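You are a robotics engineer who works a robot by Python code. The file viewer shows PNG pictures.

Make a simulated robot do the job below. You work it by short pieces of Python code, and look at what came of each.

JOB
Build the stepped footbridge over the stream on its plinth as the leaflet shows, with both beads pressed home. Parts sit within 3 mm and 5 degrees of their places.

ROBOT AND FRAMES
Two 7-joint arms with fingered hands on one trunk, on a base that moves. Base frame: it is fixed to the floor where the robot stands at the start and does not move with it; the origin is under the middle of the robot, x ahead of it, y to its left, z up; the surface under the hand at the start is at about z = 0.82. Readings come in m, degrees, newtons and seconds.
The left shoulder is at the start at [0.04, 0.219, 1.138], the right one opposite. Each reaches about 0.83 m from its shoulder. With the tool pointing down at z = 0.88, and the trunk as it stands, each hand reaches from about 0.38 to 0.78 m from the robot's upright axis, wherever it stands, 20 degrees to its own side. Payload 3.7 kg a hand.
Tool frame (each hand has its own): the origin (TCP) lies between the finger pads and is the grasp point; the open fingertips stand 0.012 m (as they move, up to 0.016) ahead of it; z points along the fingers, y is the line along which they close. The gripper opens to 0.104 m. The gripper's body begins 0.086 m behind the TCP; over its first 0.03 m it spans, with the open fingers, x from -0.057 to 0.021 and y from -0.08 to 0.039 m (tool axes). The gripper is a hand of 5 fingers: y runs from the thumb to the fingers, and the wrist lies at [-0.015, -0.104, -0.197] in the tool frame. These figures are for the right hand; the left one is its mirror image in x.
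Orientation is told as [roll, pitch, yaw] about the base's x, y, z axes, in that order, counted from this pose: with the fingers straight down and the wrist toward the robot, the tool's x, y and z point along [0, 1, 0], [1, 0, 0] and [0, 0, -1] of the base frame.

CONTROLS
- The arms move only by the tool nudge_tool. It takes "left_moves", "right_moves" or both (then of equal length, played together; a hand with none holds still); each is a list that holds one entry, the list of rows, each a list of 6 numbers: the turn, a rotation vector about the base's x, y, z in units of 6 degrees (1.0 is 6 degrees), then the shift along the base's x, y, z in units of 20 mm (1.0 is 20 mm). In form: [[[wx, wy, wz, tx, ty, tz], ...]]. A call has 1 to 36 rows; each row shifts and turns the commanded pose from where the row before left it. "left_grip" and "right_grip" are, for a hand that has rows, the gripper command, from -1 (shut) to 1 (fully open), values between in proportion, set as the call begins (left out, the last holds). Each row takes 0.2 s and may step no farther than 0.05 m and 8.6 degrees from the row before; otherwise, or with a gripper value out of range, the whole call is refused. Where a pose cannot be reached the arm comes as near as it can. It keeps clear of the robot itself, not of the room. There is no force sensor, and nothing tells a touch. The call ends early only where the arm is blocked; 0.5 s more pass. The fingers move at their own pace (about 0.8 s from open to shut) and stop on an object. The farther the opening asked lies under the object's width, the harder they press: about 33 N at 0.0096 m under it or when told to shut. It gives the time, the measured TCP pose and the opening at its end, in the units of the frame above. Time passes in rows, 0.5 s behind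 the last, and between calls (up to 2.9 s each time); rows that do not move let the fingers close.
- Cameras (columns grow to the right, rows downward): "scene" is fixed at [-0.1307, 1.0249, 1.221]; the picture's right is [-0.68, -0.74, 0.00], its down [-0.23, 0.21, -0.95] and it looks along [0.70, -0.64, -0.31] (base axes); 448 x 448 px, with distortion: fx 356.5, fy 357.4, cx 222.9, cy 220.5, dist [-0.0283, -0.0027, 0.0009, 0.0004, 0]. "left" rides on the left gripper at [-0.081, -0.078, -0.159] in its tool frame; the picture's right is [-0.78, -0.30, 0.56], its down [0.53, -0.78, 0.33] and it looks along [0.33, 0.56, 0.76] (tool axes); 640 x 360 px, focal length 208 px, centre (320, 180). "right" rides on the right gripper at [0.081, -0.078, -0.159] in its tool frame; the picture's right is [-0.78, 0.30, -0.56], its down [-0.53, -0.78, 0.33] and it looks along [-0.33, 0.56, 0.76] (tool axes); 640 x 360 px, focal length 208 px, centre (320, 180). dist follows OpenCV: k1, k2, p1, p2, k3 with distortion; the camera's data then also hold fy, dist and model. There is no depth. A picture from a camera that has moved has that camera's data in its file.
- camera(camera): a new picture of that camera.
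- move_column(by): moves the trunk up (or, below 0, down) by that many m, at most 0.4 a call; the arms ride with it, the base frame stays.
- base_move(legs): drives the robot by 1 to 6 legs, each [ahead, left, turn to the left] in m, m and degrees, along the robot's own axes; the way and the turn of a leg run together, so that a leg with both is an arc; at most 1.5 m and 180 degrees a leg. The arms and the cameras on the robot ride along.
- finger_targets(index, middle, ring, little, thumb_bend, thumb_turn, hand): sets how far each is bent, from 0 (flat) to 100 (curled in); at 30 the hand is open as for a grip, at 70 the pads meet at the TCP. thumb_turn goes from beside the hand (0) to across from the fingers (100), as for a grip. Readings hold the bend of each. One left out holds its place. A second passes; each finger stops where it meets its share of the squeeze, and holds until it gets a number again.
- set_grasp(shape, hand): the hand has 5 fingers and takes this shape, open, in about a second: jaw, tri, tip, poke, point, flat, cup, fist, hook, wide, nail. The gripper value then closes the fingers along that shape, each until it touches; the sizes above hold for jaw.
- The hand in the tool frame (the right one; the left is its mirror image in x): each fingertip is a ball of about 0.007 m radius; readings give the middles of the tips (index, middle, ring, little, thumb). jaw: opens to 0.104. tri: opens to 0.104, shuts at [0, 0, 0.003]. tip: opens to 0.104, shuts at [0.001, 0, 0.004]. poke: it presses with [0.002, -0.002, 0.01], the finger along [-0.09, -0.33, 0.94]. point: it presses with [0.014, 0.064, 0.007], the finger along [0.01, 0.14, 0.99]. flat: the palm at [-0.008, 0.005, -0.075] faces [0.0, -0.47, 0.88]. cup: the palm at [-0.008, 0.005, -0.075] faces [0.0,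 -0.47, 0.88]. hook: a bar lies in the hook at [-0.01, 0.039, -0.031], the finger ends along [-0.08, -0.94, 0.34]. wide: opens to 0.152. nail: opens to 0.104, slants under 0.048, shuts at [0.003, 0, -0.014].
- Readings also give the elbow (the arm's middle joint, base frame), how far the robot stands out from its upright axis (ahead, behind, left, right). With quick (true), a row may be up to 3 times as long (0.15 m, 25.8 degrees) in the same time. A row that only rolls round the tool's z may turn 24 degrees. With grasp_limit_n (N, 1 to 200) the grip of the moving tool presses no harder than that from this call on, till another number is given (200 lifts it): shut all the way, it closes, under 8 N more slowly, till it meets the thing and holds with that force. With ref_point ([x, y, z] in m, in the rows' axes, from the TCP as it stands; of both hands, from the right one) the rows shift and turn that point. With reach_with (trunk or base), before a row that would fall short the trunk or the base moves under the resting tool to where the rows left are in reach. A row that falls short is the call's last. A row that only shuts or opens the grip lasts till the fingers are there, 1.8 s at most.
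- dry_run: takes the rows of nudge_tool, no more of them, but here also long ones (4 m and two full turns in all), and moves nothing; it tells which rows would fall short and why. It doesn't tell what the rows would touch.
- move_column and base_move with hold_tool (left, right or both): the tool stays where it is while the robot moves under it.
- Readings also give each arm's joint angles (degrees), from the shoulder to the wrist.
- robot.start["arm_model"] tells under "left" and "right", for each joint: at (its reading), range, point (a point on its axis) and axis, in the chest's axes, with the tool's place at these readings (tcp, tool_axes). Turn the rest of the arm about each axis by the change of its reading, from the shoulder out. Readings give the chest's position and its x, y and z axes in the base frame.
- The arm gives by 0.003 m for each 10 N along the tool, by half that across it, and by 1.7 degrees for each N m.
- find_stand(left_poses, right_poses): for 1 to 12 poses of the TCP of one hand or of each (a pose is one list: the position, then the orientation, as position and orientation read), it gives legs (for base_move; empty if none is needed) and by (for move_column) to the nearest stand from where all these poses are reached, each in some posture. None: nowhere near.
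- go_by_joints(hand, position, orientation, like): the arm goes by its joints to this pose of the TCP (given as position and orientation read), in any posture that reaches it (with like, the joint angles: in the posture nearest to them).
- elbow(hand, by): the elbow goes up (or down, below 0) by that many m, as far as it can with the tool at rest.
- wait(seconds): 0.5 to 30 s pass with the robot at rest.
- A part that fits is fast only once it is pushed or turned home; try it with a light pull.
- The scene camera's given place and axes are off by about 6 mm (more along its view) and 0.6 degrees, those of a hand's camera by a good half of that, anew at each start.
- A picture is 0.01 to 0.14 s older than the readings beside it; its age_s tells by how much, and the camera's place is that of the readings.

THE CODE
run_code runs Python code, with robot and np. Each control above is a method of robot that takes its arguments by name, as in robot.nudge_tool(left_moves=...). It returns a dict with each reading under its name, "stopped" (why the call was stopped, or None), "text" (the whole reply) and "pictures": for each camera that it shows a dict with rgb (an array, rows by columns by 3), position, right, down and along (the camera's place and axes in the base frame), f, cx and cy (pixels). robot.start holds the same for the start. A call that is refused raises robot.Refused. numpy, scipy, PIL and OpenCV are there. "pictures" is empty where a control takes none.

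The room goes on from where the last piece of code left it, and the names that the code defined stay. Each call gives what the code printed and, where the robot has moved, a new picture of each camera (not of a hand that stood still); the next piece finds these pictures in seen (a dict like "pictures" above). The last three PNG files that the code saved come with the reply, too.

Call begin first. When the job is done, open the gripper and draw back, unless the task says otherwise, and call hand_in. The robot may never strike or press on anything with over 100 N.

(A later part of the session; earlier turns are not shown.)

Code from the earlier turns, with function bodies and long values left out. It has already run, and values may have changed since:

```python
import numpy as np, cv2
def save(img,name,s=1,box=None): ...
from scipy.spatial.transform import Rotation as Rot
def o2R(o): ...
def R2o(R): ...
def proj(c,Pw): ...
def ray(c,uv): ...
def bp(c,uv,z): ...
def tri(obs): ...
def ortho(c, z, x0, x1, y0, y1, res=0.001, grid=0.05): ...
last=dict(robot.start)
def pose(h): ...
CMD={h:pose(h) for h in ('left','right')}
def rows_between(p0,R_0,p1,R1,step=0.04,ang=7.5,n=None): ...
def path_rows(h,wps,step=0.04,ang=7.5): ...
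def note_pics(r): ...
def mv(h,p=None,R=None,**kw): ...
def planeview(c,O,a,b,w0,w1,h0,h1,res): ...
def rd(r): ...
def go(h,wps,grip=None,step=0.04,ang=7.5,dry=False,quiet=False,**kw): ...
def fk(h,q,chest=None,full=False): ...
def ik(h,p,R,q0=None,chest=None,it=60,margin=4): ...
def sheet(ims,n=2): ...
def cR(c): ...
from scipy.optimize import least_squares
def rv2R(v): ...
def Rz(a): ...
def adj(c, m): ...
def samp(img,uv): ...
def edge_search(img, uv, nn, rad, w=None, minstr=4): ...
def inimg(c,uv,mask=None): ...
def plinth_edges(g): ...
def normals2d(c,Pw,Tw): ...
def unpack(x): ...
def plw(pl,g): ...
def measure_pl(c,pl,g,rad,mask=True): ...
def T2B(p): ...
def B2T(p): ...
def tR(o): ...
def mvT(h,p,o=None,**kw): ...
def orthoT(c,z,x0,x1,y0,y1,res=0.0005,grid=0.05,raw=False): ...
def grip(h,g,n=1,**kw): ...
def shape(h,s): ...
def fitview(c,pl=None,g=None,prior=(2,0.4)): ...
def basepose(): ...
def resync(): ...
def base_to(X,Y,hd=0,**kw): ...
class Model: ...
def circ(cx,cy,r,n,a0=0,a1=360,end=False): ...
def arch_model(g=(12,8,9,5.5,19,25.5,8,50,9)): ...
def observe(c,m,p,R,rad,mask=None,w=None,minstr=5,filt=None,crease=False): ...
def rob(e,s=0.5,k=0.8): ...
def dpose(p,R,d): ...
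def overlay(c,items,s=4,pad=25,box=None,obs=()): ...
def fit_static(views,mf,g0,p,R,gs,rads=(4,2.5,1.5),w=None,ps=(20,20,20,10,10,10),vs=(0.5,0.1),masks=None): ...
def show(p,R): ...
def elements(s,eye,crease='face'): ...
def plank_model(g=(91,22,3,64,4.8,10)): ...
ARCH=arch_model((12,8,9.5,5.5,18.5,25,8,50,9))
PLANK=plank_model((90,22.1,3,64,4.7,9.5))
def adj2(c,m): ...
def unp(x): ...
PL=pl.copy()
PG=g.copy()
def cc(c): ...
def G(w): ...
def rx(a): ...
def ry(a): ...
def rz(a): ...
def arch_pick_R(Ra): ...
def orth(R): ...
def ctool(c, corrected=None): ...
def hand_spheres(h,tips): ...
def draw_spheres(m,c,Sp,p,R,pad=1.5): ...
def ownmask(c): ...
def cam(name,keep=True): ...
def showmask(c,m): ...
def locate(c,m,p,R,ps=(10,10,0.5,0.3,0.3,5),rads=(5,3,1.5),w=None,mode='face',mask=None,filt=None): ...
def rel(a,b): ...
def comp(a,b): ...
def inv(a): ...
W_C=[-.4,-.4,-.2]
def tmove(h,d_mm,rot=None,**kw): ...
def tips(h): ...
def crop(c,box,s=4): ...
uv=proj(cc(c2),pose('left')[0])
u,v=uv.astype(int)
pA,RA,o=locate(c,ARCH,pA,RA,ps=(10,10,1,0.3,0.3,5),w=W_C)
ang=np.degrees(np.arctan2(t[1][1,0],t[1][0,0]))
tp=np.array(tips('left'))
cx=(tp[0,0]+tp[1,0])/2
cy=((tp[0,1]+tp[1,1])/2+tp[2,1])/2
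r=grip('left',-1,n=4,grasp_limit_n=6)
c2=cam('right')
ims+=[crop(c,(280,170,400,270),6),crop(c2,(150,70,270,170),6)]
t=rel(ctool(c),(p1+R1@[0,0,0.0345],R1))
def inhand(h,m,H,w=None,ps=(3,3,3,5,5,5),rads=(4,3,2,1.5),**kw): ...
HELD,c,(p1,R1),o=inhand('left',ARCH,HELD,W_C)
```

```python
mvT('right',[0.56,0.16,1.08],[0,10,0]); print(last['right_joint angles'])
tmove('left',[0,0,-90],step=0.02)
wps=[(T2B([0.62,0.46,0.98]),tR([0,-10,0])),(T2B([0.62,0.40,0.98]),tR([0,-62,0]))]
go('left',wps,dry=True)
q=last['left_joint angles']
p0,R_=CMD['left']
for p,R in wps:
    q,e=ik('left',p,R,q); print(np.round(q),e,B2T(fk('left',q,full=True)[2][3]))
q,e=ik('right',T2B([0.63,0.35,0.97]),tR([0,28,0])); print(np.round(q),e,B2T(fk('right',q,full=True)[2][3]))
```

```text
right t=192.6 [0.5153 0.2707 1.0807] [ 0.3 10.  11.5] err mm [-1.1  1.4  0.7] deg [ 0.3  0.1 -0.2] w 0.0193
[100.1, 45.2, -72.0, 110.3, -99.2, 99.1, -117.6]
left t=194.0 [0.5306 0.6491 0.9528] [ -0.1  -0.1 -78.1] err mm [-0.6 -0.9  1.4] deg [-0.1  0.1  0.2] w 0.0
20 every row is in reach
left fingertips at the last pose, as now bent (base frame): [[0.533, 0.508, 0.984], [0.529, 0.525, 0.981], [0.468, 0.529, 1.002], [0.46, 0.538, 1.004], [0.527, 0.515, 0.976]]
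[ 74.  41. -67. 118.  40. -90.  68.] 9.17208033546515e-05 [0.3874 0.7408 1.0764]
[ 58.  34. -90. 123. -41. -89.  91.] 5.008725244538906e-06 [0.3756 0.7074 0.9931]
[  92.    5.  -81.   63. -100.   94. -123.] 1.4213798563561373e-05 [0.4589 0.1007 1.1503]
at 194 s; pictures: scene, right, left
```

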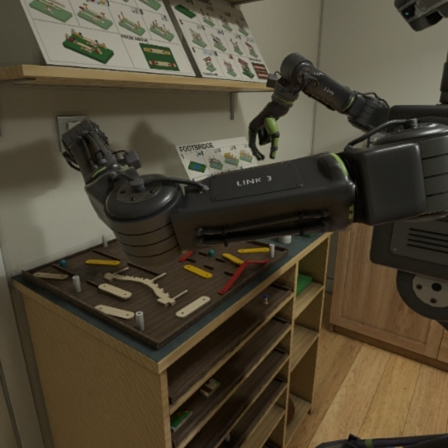

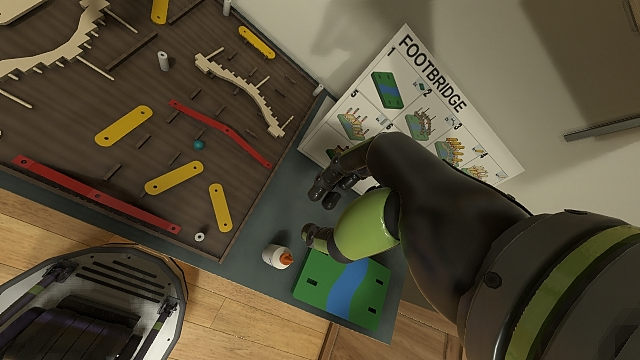

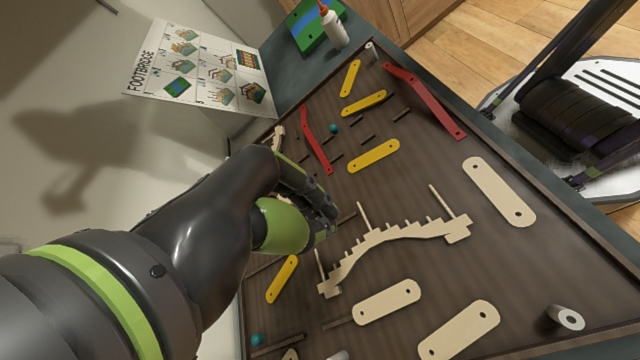

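```python
c=cam('left')
save(orthoT(c,0.834,0.50,0.80,0.44,0.68,0.0004,0.02),'a.png')
shape('left','nail'); grip('left',G(0.030),n=2); print(last['left_gripper_width'],tips('left'))
```

```text
0.0303 [[-2.1, 22.3, -13.8], [9.4, -4.1, -47.1], [-2.1, -22.5, -14.7]]
at 197 s; pictures: scene, left, a.png
```

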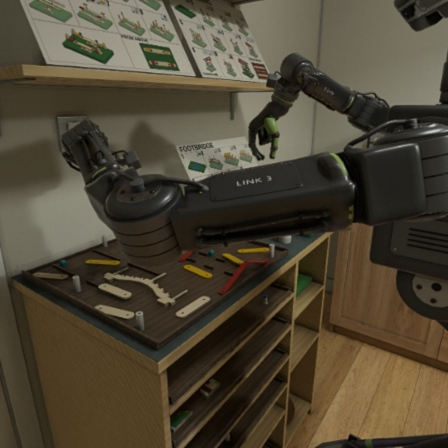

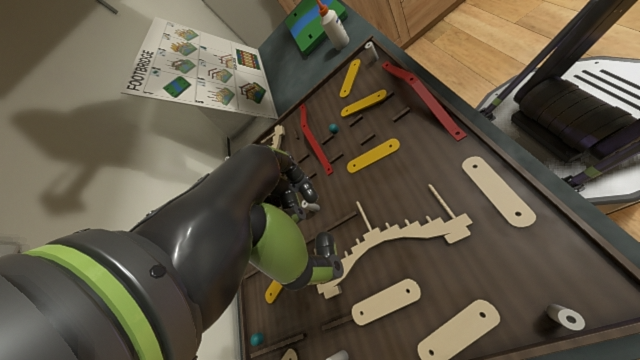

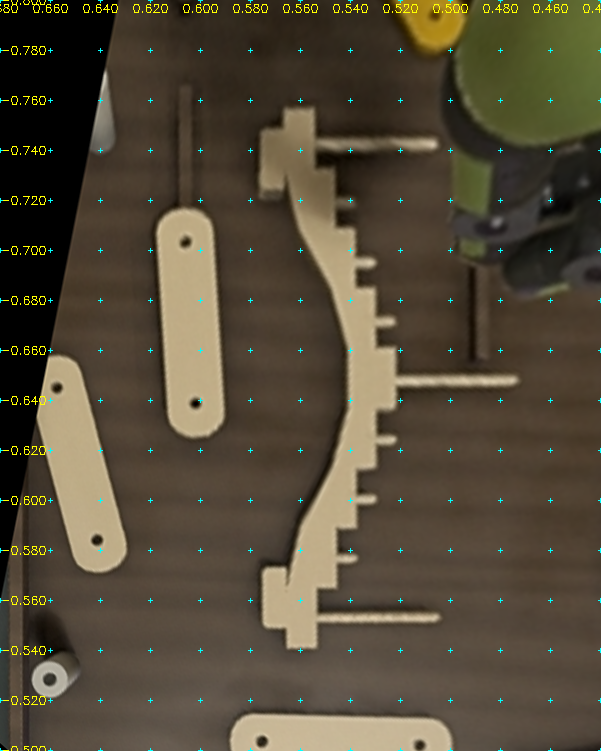

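```python
c=cam('left'); pA,RA,o=locate(c,ARCH,T2B([0.649,0.566,0.830]),RA,w=W_C); print(show(pA,RA),o['e'])
GP=np.array([0.009,0,0.0345]); pg=pA+RA@GP; Rg=arch_pick_R(RA)
mv('left',np.r_[pg[:2],0.85]+Rg@[0.002,0,0],Rg,step=0.03)
mvT('right',[0.60,0.35,0.93],[0,-20,30])
c=cam('left'); pA,RA,o=locate(c,ARCH,pA,RA,w=W_C); print(show(pA,RA),o['e'])
t=rel(ctool(c),(pA+RA@GP,RA)); print(np.round(t[0]*1000,1))
ang=np.degrees(np.arctan2(t[1][1,0],t[1][0,0]))
tmove('left',[t[0][0]*1000+2.3,t[0][1]*1000+0.1,t[0][2]*1000+6],rot=[0,0,ang],step=0.008)
for k in range(5):
    c=cam('left'); p1,R1,o=locate(c,ARCH,pA,RA,ps=(3,3,1,0.3,0.3,2),w=W_C,rads=(3,2,1.5))
    t=rel(ctool(c),(p1+R1@GP,R1)); print(k,'cmd z',round(CMD['left'][0][2],4),'read',pose('left')[0][2],round(ctool(c)[0][2],4),np.round(t[0]*1000,1),tips('left'))
    if k<4: tmove('left',[0,0,1.5],quiet=True)
c2=cam('right'); u,v=proj(cc(c2),pose('left')[0]).astype(int)
save(sheet([crop(c,(260,170,400,290),6),crop(c2,(u-70,v-70,u+70,v+50),6)]),'a.png')
```

```text
(array([648.8, 566. , 830. ]), array([89.7, -0. ,  0.3])) 0.17066469833096126
left t=198.7 [0.5403 0.6543 0.852 ] [ -0.2  -0.1 -78. ] err mm [0.7 0.9 2. ] deg [-0.1  0.2  0.1] w 0.0305
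right t=201.3 [0.5158 0.4646 0.931 ] [ -0.3 -19.8  41.5] err mm [-1.6  1.1  1. ] deg [-0.3 -0.  -0.2] w 0.0193
(array([649.2, 564.7, 829.3]), array([89.8,  0.1,  0.3])) 0.1691449429879812
[-3.9  2.1 22.7]
left t=203.1 [0.5385 0.6509 0.8225] [ -0.1  -0.2 -78. ] err mm [0.  0.  1.2] deg [-0.2  0.1  0.2] w 0.0303
0 cmd z 0.8213 read 0.8225 0.8216 [-1.2 -1.4 -6.8] [[-2.1, 22.3, -13.8], [9.4, -4.1, -47.1], [-2.1, -22.5, -14.7]]
1 cmd z 0.8198 read 0.8223 0.8226 [-1.4 -1.4 -6.9] [[-2.1, 22.3, -13.8], [9.4, -4.1, -47.1], [-2.1, -22.5, -14.7]]
2 cmd z 0.8183 read 0.8221 0.823 [-1.3 -1.4 -7.2] [[-2.1, 22.3, -13.8], [9.4, -4.1, -47.1], [-2.1, -22.5, -14.7]]
3 cmd z 0.8168 read 0.8224 0.8215 [-1.4 -1.3 -7.4] [[-2.1, 22.3, -13.8], [9.4, -4.1, -47.1], [-2.1, -22.5, -14.7]]
4 cmd z 0.8153 read 0.8221 0.8213 [-1.4 -1.5 -7.7] [[-2.1, 22.3, -13.8], [9.4, -4.1, -47.1], [-2.1, -22.5, -14.7]]
at 206 s; pictures: scene, right, left, a.png
```

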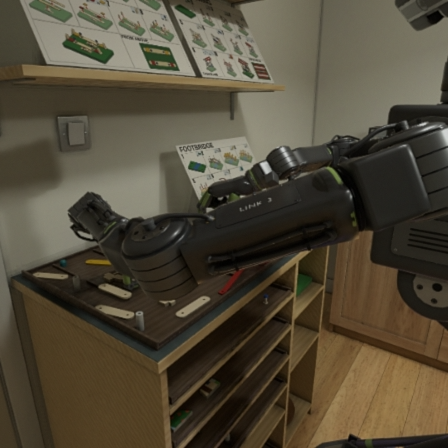

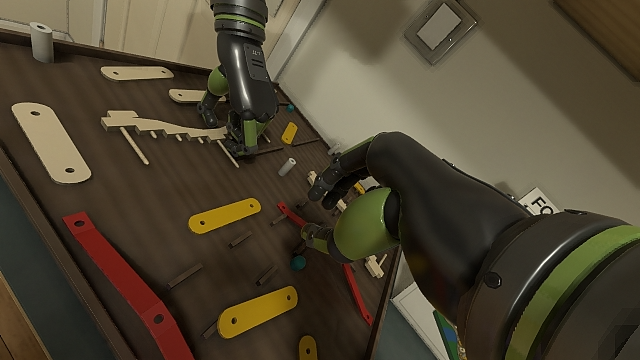

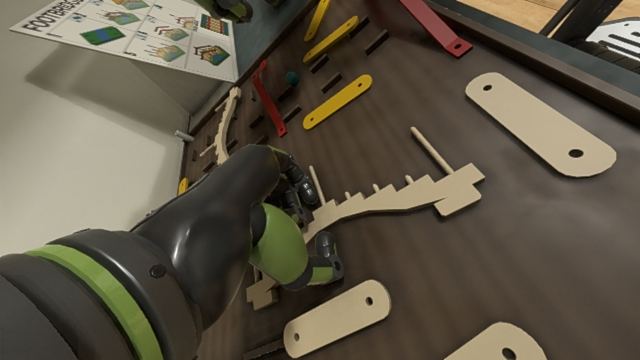

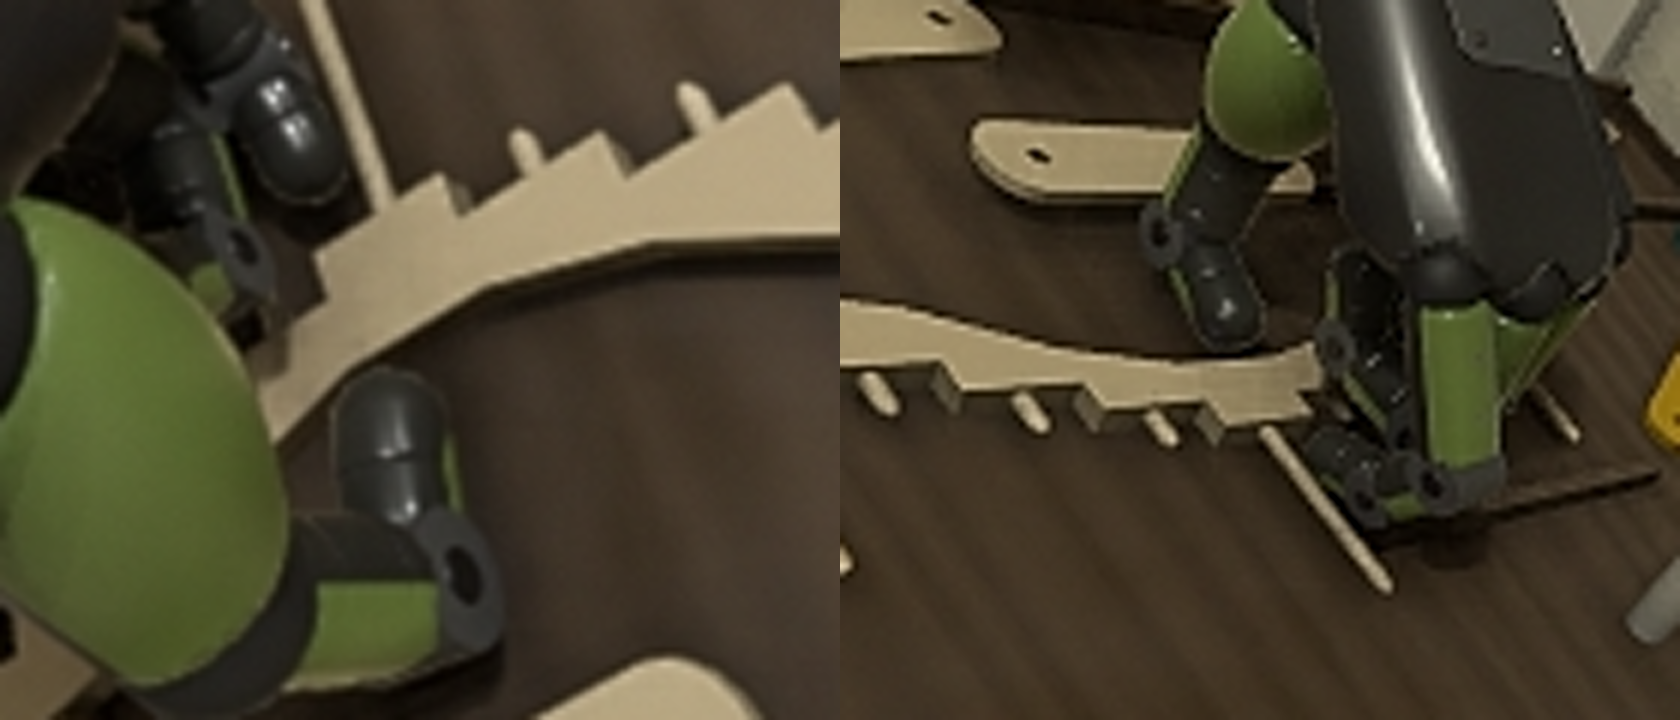

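```python
tmove('left',[0,0,-6],quiet=True)
r=grip('left',-1,n=4,grasp_limit_n=5); print(r['left_gripper_width'],tips('left'),pose('left')[0],last['left_bend'])
c=cam('left'); c2=cam('right'); ims=[crop(c,(260,170,400,290),5),crop(c2,(u-70,v-70,u+70,v+50),5)]
p1,R1,o=locate(c,ARCH,pA,RA,ps=(3,3,2,3,3,3),w=W_C,rads=(3,2,1.5)); HELD=rel(ctool(c),(p1,R1)); print(np.round(HELD[0]*1000,1),HELD[1])
tmove('left',[0,0,-16],step=0.008); print(tips('left'))
for k in range(4):
    HELD,c,(p1,R1),o=inhand('left',ARCH,HELD,W_C); print(tips('left'),last['left_gripper_width'])
    rd(robot.wait(seconds=4))
c=cam('left'); c2=cam('right'); ims+=[crop(c,(260,170,400,290),5),crop(c2,(u-70,v-70,u+70,v+50),5)]
save(sheet(ims),'a.png')
```

```text
0.0127 [[-2.7, 8.4, -13.1], [9.4, -3.3, -49.5], [-2.3, -20.6, -14.9]] [0.5367 0.6504 0.8228] [74.0, 94.0, 97.0, 98.0, 50.0, 100.0]
[-11.  -33.7  -6.4] [[ 0.9999 -0.0028 -0.0135]
 [ 0.0136  0.0144  0.9998]
 [-0.0026 -0.9999  0.0145]]
left t=209.3 [0.5389 0.6512 0.8378] [ -0.1  -0.1 -78. ] err mm [0.4 0.3 0.5] deg [-0.1  0.1  0.2] w 0.0127
[[-3.7, 8.8, -13.3], [8.4, -3.5, -54.5], [-2.5, -20.8, -15.0]]
in hand [-10.6 -38.6  -2.5] shift [ 0.5 -4.9  3.9] rot [-4.3  4.4  0.6] e 0.19 n 85
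[[-3.7, 8.8, -13.3], [8.4, -3.5, -54.5], [-2.5, -20.8, -15.0]] 0.0127
in hand [ -9.5 -39.6  -0.6] shift [ 1.1 -1.1  2. ] rot [-3.1 -0.2  1.2] e 0.19 n 169
[[-4.6, 7.9, -13.8], [8.4, -3.5, -54.5], [-2.5, -20.8, -15.0]] 0.0128
in hand [ -9.5 -39.6  -0.5] shift [0. 0. 0.] rot [-0. -0.  0.] e 0.18 n 169
[[-4.6, 7.9, -13.8], [8.4, -3.5, -54.5], [-2.5, -20.8, -15.0]] 0.0128
in hand [ -9.5 -39.6  -0.5] shift [ 0. -0. -0.] rot [ 0. -0.  0.] e 0.18 n 171
[[-4.6, 7.9, -13.8], [8.4, -3.5, -54.5], [-2.5, -20.8, -15.0]] 0.0128
at 225 s; pictures: scene, left, a.png
```

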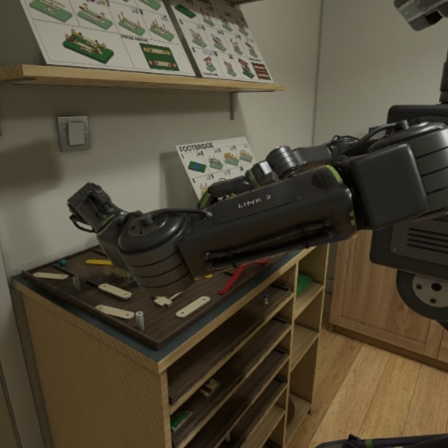

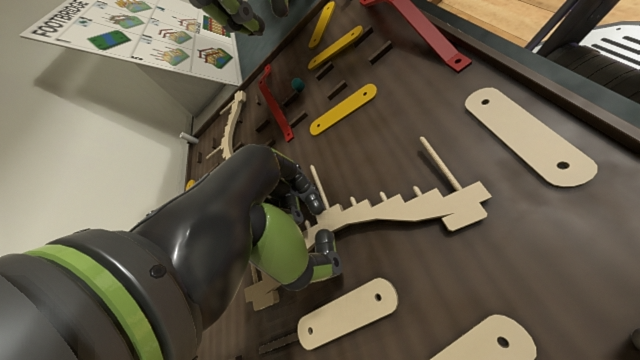

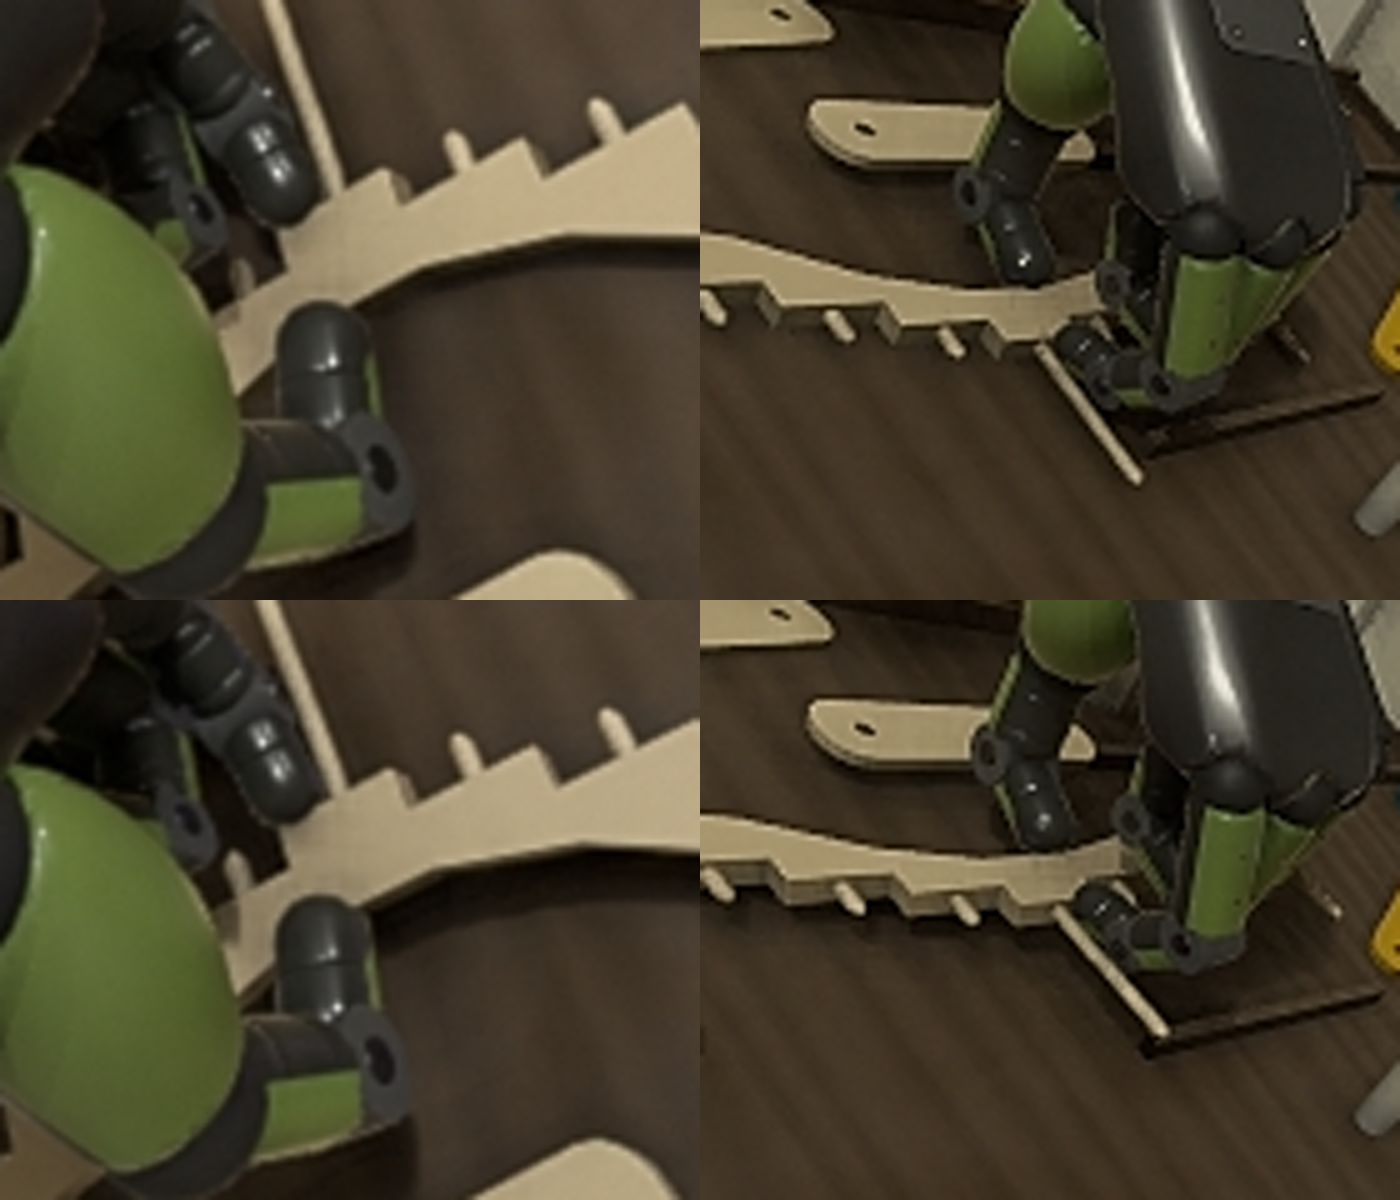

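```python
tmove('left',[0,0,-16],step=0.008); print(tips('left'))
for k in range(2):
    HELD,c,(p1,R1),o=inhand('left',ARCH,HELD,W_C); print(tips('left'),last['left_gripper_width'],show(p1,R1))
    rd(robot.wait(seconds=4))
c2=cam('right'); u,v=proj(cc(c2),pose('left')[0]).astype(int)
save(sheet([crop(c,(240,140,520,330),3),crop(c2,(u-140,max(v-70,0),u+90,v+80),4)]),'a.png')
```

```text
left t=226.1 [0.5381 0.6508 0.855 ] [ -0.1  -0.1 -78.1] err mm [-0.4 -0.1  1.7] deg [-0.1  0.1  0.1] w 0.0128
[[-4.6, 7.9, -13.8], [8.4, -3.5, -54.5], [-2.5, -20.8, -15.0]]
in hand [ -9.5 -39.7  -0.6] shift [ 0.  -0.  -0.1] rot [ 0.2  0.4 -0.1] e 0.16 n 166
[[-4.6, 7.9, -13.8], [8.4, -3.5, -54.5], [-2.5, -20.8, -15.0]] 0.0128 (array([650.5, 569. , 854.3]), array([83.6, -4.9, -1.7]))
in hand [ -9.5 -39.7  -0.6] shift [0. 0. 0.] rot [-0. -0.  0.] e 0.16 n 166
[[-4.6, 7.9, -13.8], [8.4, -3.5, -54.5], [-2.5, -20.8, -15.0]] 0.0128 (array([650.6, 568.9, 853.7]), array([83.5, -4.9, -1.7]))
at 234 s; pictures: scene, left, a.png
```

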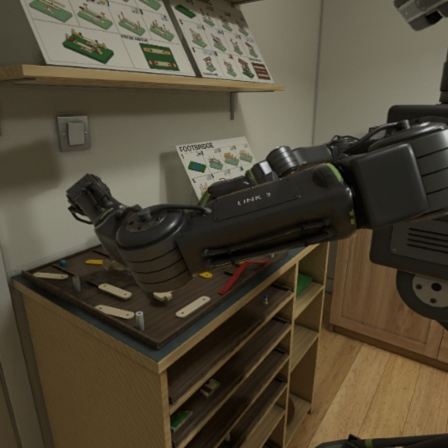

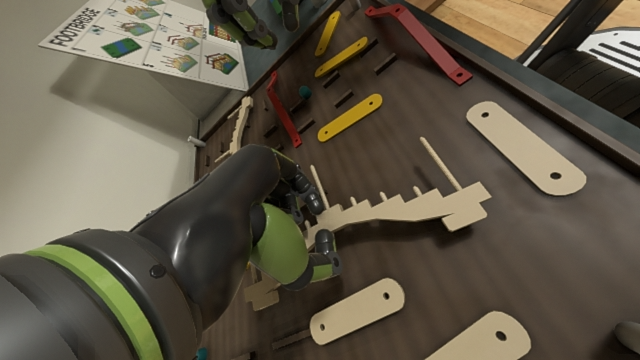

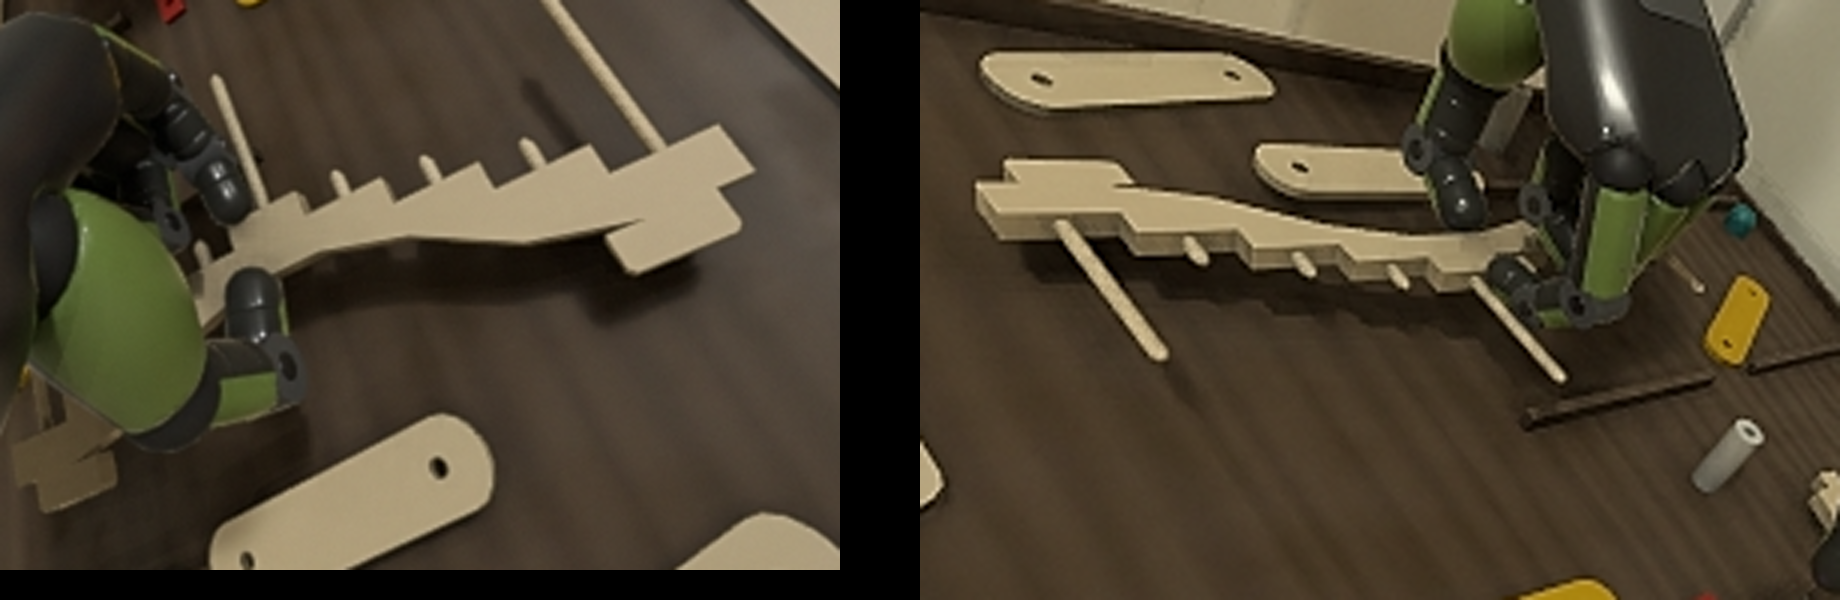

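```python
mvT('right',[0.56,0.18,1.06],[0,10,0],step=0.03)
HELD,c,(p1,R1),o=inhand('left',ARCH,HELD,W_C)
tmove('left',[0,0,-60],step=0.008)
HELD,c,(p1,R1),o=inhand('left',ARCH,HELD,W_C)
if last['left_gripper_width']>0.008:
    mvT('left',[0.63,0.49,0.93],[0,-5,0],step=0.01,ang=4)
    HELD,c,(p1,R1),o=inhand('left',ARCH,HELD,W_C)
if last['left_gripper_width']>0.008:
    mvT('left',[0.63,0.47,0.965],[0,-60,0],step=0.01,ang=3)
    HELD,c,(p1,R1),o=inhand('left',ARCH,HELD,W_C); print(show(p1,R1),last['left_joint angles'],B2T(last['left_elbow']))
save(overlay(cc(c),[(ARCH,p1,R1)],4,obs=[o]),'a.png')
```

```text
right t=236.7 [0.5121 0.291  1.0596] [ 0.   9.9 11.8] err mm [-0.3  2.1 -0.4] deg [ 0.  -0.1  0.2] w 0.0193
in hand [ -9.5 -39.7  -0.6] shift [-0.  0.  0.] rot [ 0.   0.1 -0. ] e 0.16 n 166
left t=238.7 [0.538  0.6479 0.9143] [ -0.1  -0.1 -78. ] err mm [-0.5 -3.   1. ] deg [-0.1  0.1  0.2] w 0.0128
in hand [ -9.5 -39.6  -0.4] shift [-0.   0.1  0.1] rot [-0.2  0.1 -0. ] e 0.17 n 162
left t=243.7 [0.5178 0.6054 0.9301] [-0.1 -4.9 11.7] err mm [-0.8 -1.3  0.1] deg [-0.1  0.1  0.1] w 0.0128
in hand [ -9.4 -39.9  -0.8] shift [ 0.1 -0.3 -0.4] rot [ 0.3  0.2 -0.1] e 0.17 n 147
left t=248.1 [0.5215 0.5856 0.9645] [ -0.5 -60.3  12.1] err mm [-1.1 -1.5 -0.5] deg [-0.2 -0.3  0.1] w 0.0128
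in hand [ -8.1 -39.2   1.4] shift [1.3 0.7 2.2] rot [-0.2  2.4  0.3] e 0.24 n 134
(array([612.6, 462.2, 929.9]), array([22.9, -5.7, 95.8])) [49.0, 46.5, -80.2, 125.2, -42.3, -77.2, 93.0] [0.3194 0.7637 0.9876]
at 248 s; pictures: scene, right, left, a.png
```

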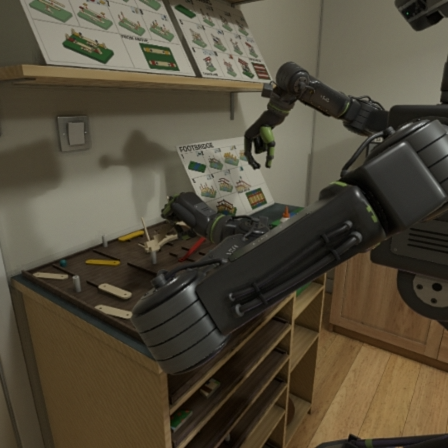

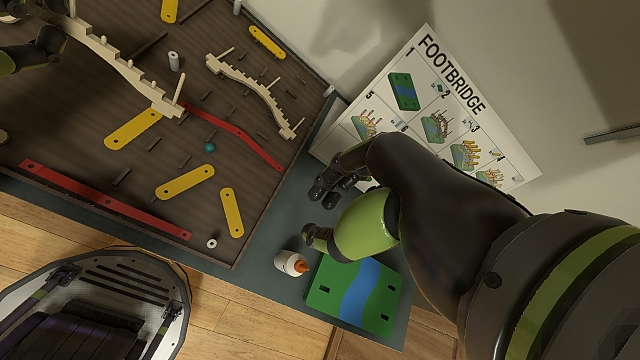

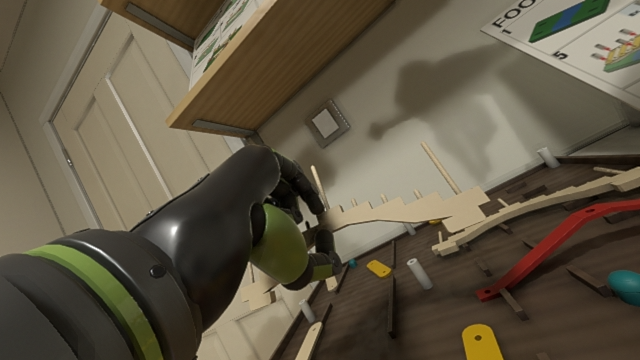

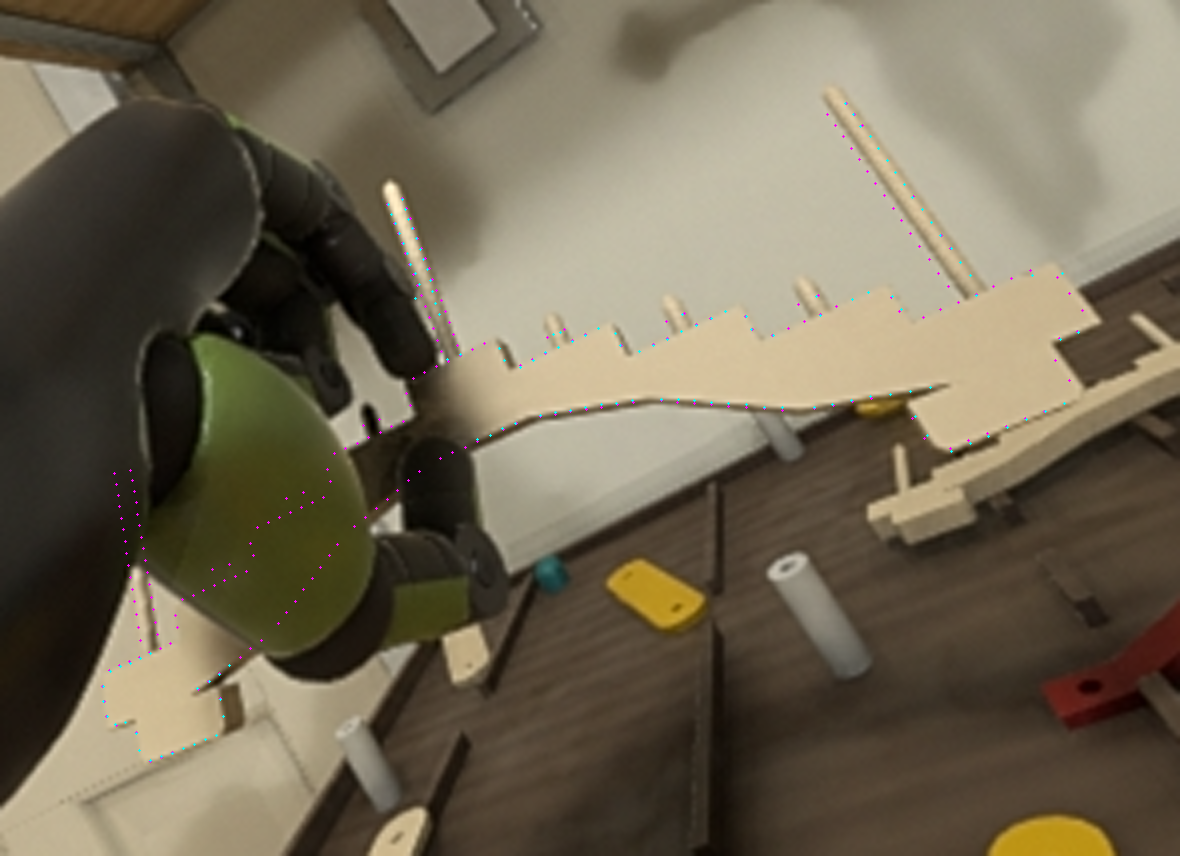

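```python
FLIP=np.diag([1.,-1,-1])
HELD_L=(np.array([-9.4,-39.8,-0.7])*1e-3, rv2R(np.radians([0,-2.4,0]))@HELD[1])
pa,Ra=comp(ctool(c),HELD_L); print(show(pa,Ra))
GR=np.array([-0.048,0,0.0255])
grip('right',G(0.032),grasp_limit_n=200)
wps=[(pa+Ra@(GR+[-0.03,0,0.11]),Ra@FLIP),(pa+Ra@(GR+[0,0,0.05]),Ra@FLIP)]
r=go('right',wps+[(pa+Ra@GR,None)],dry=True)
if 'every row is in reach' in r:
    go('right',wps,step=0.025)
    c2=cam('right'); p2,R2,o=locate(c2,ARCH,pa,Ra,ps=(4,4,4,3,3,3),w=W_C,mode='sil'); print(show(p2,R2),o['e'],o['n'],last['right_joint angles'])
    save(overlay(cc(c2),[(ARCH,p2,R2)],4,obs=[o]),'a.png')
```

```text
(array([610.5, 460.9, 930.4]), array([23. , -4.5, 93.7]))
10 every row is in reach
right fingertips at the last pose, as now bent (base frame): [[0.543, 0.545, 0.938], [0.548, 0.528, 0.937], [0.549, 0.506, 1.002], [0.554, 0.495, 1.007], [0.505, 0.524, 0.957]]
right t=252.5 [0.5467 0.5328 0.9967] [ 4.5 22.7 17.2] err mm [-1.1  2.2  0.7] deg [-0.3 -0.3  0.1] w 0.0314
(array([607.8, 460.8, 928.7]), array([22.9, -5.7, 95.7])) 0.1863227108686304 149 [97.9, -2.0, -86.5, 56.1, -94.4, 85.3, -125.2]
at 253 s; pictures: scene, right, a.png
```

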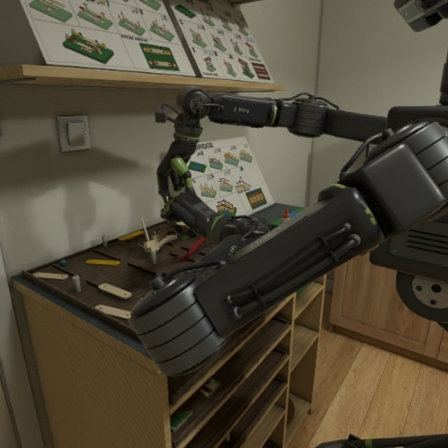

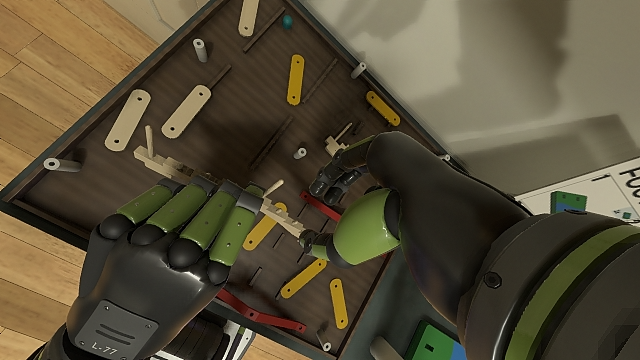

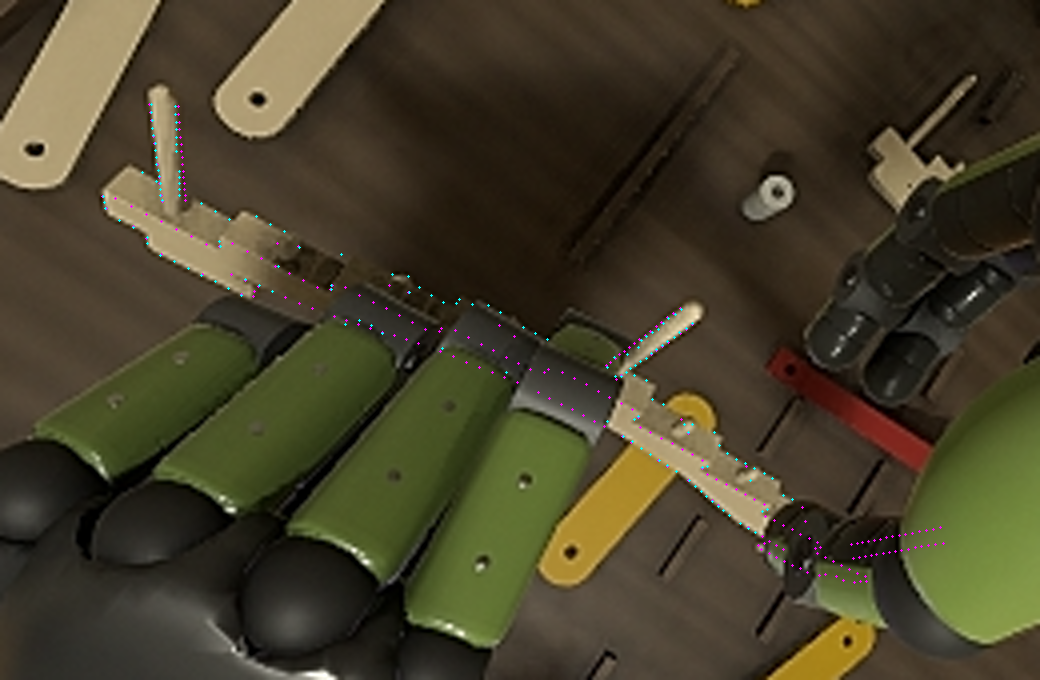

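```python
def solid(poly,e1,e2,e3,h0,h1):
    e1,e2,e3=[np.array(v,float) for v in (e1,e2,e3)]; poly=np.array(poly,float)
    o=np.sign(np.sum(poly[:,0]*np.roll(poly[:,1],-1)-poly[:,1]*np.roll(poly[:,0],-1))); A=[e3,-e3]; b=[h1,-h0]
    for i in range(len(poly)):
        a,c=poly[i],poly[(i+1)%len(poly)]
        if np.linalg.norm(c-a)<1e-6: continue
        t=(c-a)/np.linalg.norm(c-a); n=o*np.array([t[1],-t[0]]); A.append(n[0]*e1+n[1]*e2); b.append(n@a)
    return np.array(A),np.array(b)*1e-3
EX,EY,EZ=np.eye(3)
def arch_solids():
    S_=[]; und={0:25,12:25,36:18.5,60:5.5,84:0,108:0}
    for k in range(-4,5):
        x0,x1=24*k-12,24*k+12; z=12+8*(4-abs(k))
        S_.append(solid([(x0,und[abs(x0)]),(x1,und[abs(x1)]),(x1,z),(x0,z)],EX,EZ,EY,-4,4))
        S_.append(solid(circ(24*k,0,2,8),EX,EY,EZ,z,z+(50 if k%4==0 else 9)-0.5))
    for s in (-1,1): S_.append(solid([(s*76,-9.5),(s*100,-9.5),(s*100,0),(s*76,0)],EX,EZ,EY,-4,4))
    return S_
ARCH.solids=arch_solids()
def plank_poly(L=90,W=22.1,rc=9.5):
    cx=L/2-rc; cy=W/2-rc
    return circ(cx,cy,rc,5,0,90,True)+circ(-cx,cy,rc,5,90,180,True)+circ(-cx,-cy,rc,5,180,270,True)+circ(cx,-cy,rc,5,270,360,True)
PLANK.solids=[solid(plank_poly(),EX,EY,EZ,-3,0)]
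def plinth_model():
    m=Model(); Lx,Ly,sx,sy,ax,ay=PG
    for (cx,cy,hx,hy,sg,mg,ds,tag) in [(0,0,Lx/2,Ly/2,1,12,6,0)]+[(a*sx,b*sy,ax/2,ay/2,-1,1.8,3,0) for a in (-1,1) for b in (-1,1)]:
        for s in (-1,1):
            m.seg([cx+s*hx,cy-hy,0],[cx+s*hx,cy+hy,0],EZ,s*sg*EX,ds,mg,tag); m.seg([cx-hx,cy+s*hy,0],[cx+hx,cy+s*hy,0],EZ,s*sg*EY,ds,mg,tag)
    m.done(); m.solids=[solid([(-Lx/2,-Ly/2),(Lx/2,-Ly/2),(Lx/2,Ly/2),(-Lx/2,Ly/2)],EX,EY,EZ,-20,0)]; return m
PLINTH=plinth_model(); PLP=(PL[:3]*1e-3,Rz(PL[3]))
def hidden(Pw,eye,items,shrink=0.00015,grow=0.0012,own=None):
    hid=np.zeros(len(Pw),bool); d=eye-Pw; L=np.linalg.norm(d,axis=1); d=d/L[:,None]
    for m,p,R in items:
        Pl=(Pw-p)@R; dl=d@R
        for A,b in m.solids:
            for gr,tmin in ((-shrink,0.0004),(grow,0.012)):
                num=(b+gr)[None]-Pl@A.T; den=dl@A.T
                with np.errstate(divide='ignore',invalid='ignore'): t=num/den
                t0=np.where(den<0,t,-np.inf).max(1); t1=np.where(den>0,t,np.inf).min(1)
                hid|=(t0<t1)&(t1>tmin)&(t0<L)&((t0>tmin*0.5)|(gr<0))
    return hid
def other_spheres(c):
    h,(p,R),tp=c['other']; sg=1 if h=='right' else -1
    Sp=list(hand_spheres(h,tp))
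    for x in (0.008,-0.015,-0.038):
        for y,z in ((0.015,-0.095),(0,-0.115),(-0.02,-0.135)): Sp.append([sg*x,y,z,0.022])
    for t in np.linspace(0,1,5): Sp.append(np.r_[np.array([-0.015*sg,-0.045,-0.135])*(1-t)+t*np.array([-0.015*sg,-0.104,-0.197]),0.04])
    Sp.append([0.081*sg,-0.078,-0.165,0.022]); Sp=np.array(Sp); Sp[:,:3]=Sp[:,:3]@R.T+p; return Sp
def sph_hidden(Pw,eye,Sp,pad=0.002):
    d=eye-Pw; L=np.linalg.norm(d,axis=1); d=d/L[:,None]; v=Sp[None,:,:3]-Pw[:,None]; t=np.clip((v*d[:,None]).sum(2),0,L[:,None])
    return (np.linalg.norm(v-t[...,None]*d[:,None],axis=2)<Sp[:,3]+pad).any(1)
def obs_item(c,c0,it,items,rad,mode=None,w=None,minstr=6):
    m=it[0]; Sp=other_spheres(c0)
    f=lambda P,tg,Pw,uv: ~hidden(Pw,c['position'],items)&~sph_hidden(Pw,c['position'],Sp)
    return observe(c,m,it[1],it[2],rad,ownmask(c0),w if w is not None else getattr(m,'w',None),minstr,f,mode or getattr(m,'mode','sil'))
PLINTH.mode='face'
def fit2(cs,frees,statics=(),ps=None,rads=(4,3,2,1.5,1.2),vs=(0.6,0.12),occl=(),v0=None,mode=None,anchors=None):
    # frees: list of (model,p,R) whose poses are fitted; statics anchor the cameras
    nf=len(frees); ps=np.array(ps if ps is not None else [(4,4,4,4,4,4)]*nf,float).reshape(nf,6)
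    base=[cc(c) for c in cs]; x=np.zeros(6*nf+6*len(cs))
    if v0 is not None: x[6*nf:]=np.ravel(v0)
    an=[np.zeros(3)]*nf if anchors is None else anchors
    def cur(x):
        its=[]
        for k,(m,p,R) in enumerate(frees):
            a=p+R@an[k]; a2,R2=dpose(a,R,x[6*k:6*k+6]); its.append((m,a2-R2@an[k],R2))
        return its+list(statics),[adj(b,x[6*nf+6*i:6*nf+6*i+6]) for i,b in enumerate(base)]
    for rad in rads:
        its,cams=cur(x)
        O=[[obs_item(cm,c0,it,its+list(occl),rad,mode=(mode if (k<nf or mode is None) else None)) for k,it in enumerate(its)] for cm,c0 in zip(cams,cs)]
        def res(x):
            its,cams=cur(x); out=[]
            for cm,oo in zip(cams,O):
                for (m,p,R),o in zip(its,oo):
                    if len(o['P']): out.append(rob(((proj(cm,o['P']@R.T+p)-o['uv'])*o['nn']).sum(1)))
            v=x[6*nf:].reshape(-1,6)
            return np.concatenate(out+[x[:6*nf]/ps.ravel(),(v[:,:3]/vs[0]).ravel(),(v[:,3:]/vs[1]).ravel()])
        s=least_squares(res,x,max_nfev=15); x=s.x
    its,cams=cur(x); C=np.linalg.inv(s.jac.T@s.jac)
    return dict(items=its,cams=cams,O=O,x=x,v=x[6*nf:].reshape(-1,6),sd=np.sqrt(np.diag(C)),e=np.median(np.abs(s.fun))*0.5,cs=cs,n=[[len(o['P']) for o in oo] for oo in O])
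def ovl(F,i,s=4,box=None,k=None,pad=15):
    c=F['cams'][i]; oo=F['O'][i] if k is None else [F['O'][i][j] for j in k]; its=F['items'] if k is None else [F['items'][j] for j in k]
    pr=[proj(c,o['P']@R.T+p) for (m,p,R),o in zip(its,oo) if len(o['P'])]; allp=np.concatenate(pr)
    if box is None:
        x0,y0=np.clip(allp.min(0)-pad,0,[600,320]).astype(int); x1,y1=np.clip(allp.max(0)+pad,30,[640,360]).astype(int)
    else: x0,y0,x1,y1=box
    im=crop(c,(x0,y0,x1,y1),s); f=lambda uv:tuple(np.round(((uv-[x0,y0])+0.5)*s-0.5).astype(int).tolist())
    for uv in allp: cv2.circle(im,f(uv),1,(255,0,255),-1)
    for o in oo:
        for uv in o['uv']: cv2.circle(im,f(uv),1,(0,255,255),-1)
    return im
cl=cam('left'); cr=cam('right')
F=fit2([cl,cr],[(ARCH,p2,R2)],ps=[(4,4,4,3,3,3)]); _,pa,Ra=F['items'][0]; print(show(pa,Ra),F['e'],F['n'],F['v'],F['sd'][:6])
t=rel(ctool(cr,F['cams'][1]),(pa+Ra@GR,Ra@FLIP)); print(t[0]*1000,Rot.from_matrix(t[1]).as_rotvec(degrees=True))
save(sheet([ovl(F,0,3),ovl(F,1,3)]),'a.png')
```

```text
(array([609.9, 461.8, 929.3]), array([22.6, -5.7, 95.7])) 0.2049511659993437 [[141], [144]] [[ 0.3354  0.0395 -1.461  -0.0533  0.054   0.0136]
 [ 0.2431 -1.406  -0.2338  0.1975  0.0472  0.0666]] [0.52   0.5022 0.5184 0.1249 0.2055 0.1223]
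[-0.8226  1.3428 52.2376] [ 0.0954  0.6312 -2.1416]
at 253 s; pictures: a.png
```

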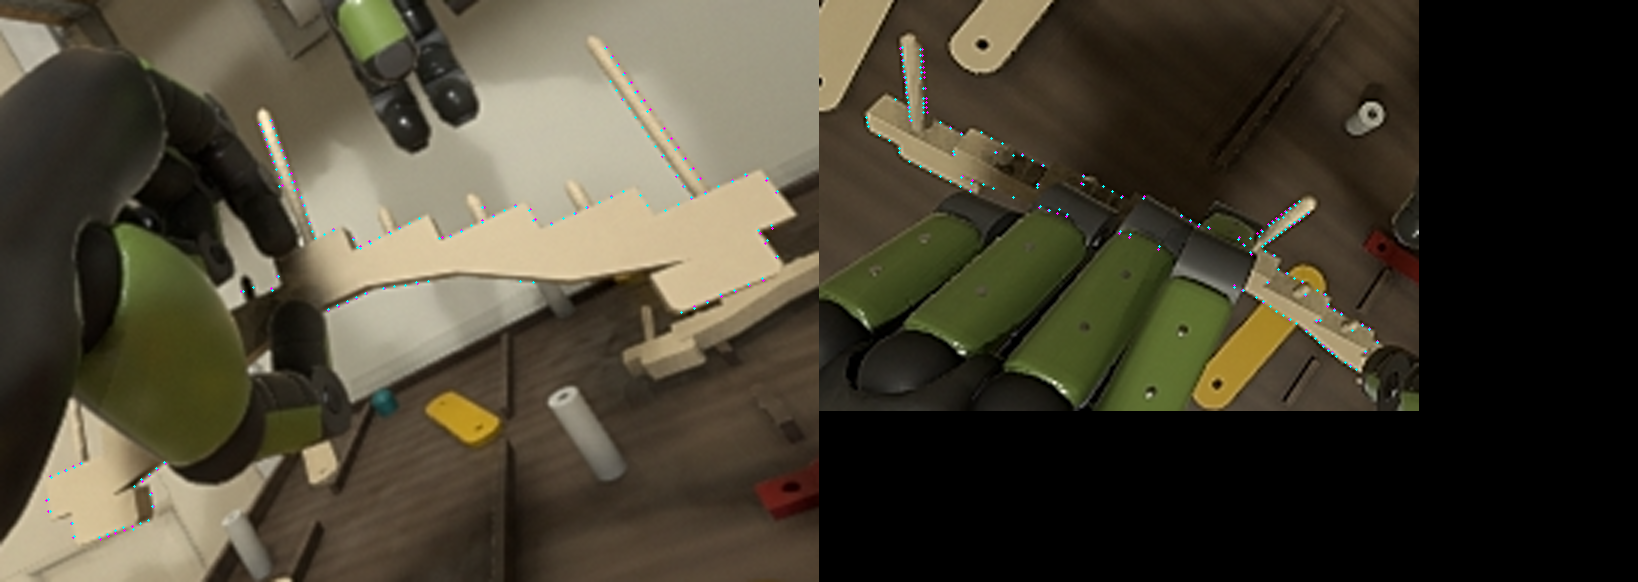

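```python
def rmove(h,t,frac=1.0,**kw):
    p,R=CMD[h]; return mv(h,p+R@t[0],R@t[1],**kw)
rmove('right',(t[0]-t[1]@[0,0,0.025],t[1]),step=0.012)
rmove('right',(np.array([0,0,0.025]),np.eye(3)),step=0.008)
grip('right',G(0.020),n=2); print(tips('right'))
cl=cam('left'); cr=cam('right')
F=fit2([cl,cr],[(ARCH,pa,Ra)],ps=[(3,3,3,2,2,2)]); _,pa,Ra=F['items'][0]; print(show(pa,Ra),F['e'],F['n'],F['v'])
t=rel(ctool(cr,F['cams'][1]),(pa+Ra@GR,Ra@FLIP)); print(t[0]*1000,Rot.from_matrix(t[1]).as_rotvec(degrees=True))
save(sheet([crop(cl,(240,120,520,320),3),crop(cr,(200,110,420,310),3)]),'a.png')
```

```text
right t=253.6 [0.5373 0.5296 0.9719] [ 6.1 23.  19.6] err mm [-1.2  0.6  1.6] deg [-0.3  0.1  0.2] w 0.0314
right t=254.8 [0.5263 0.5305 0.9487] [ 6.3 22.9 19.6] err mm [-2.2  2.1  1.3] deg [-0.1  0.1  0.1] w 0.0314
[[8.4, 15.4, 3.6], [-9.0, 16.7, 4.1], [-0.5, -16.3, 2.7]]
(array([609.6, 461.6, 929.3]), array([23. , -5.6, 95.5])) 0.2365408639210112 [[128], [87]] [[ 0.4325  0.0964 -1.3958 -0.0669  0.0664  0.0326]
 [ 0.2431 -1.4198 -0.3323  0.1658  0.0662  0.0463]]
[-0.8975  1.4352  0.1696] [ 0.0824 -0.105   0.0957]
at 256 s; pictures: scene, right, a.png
```

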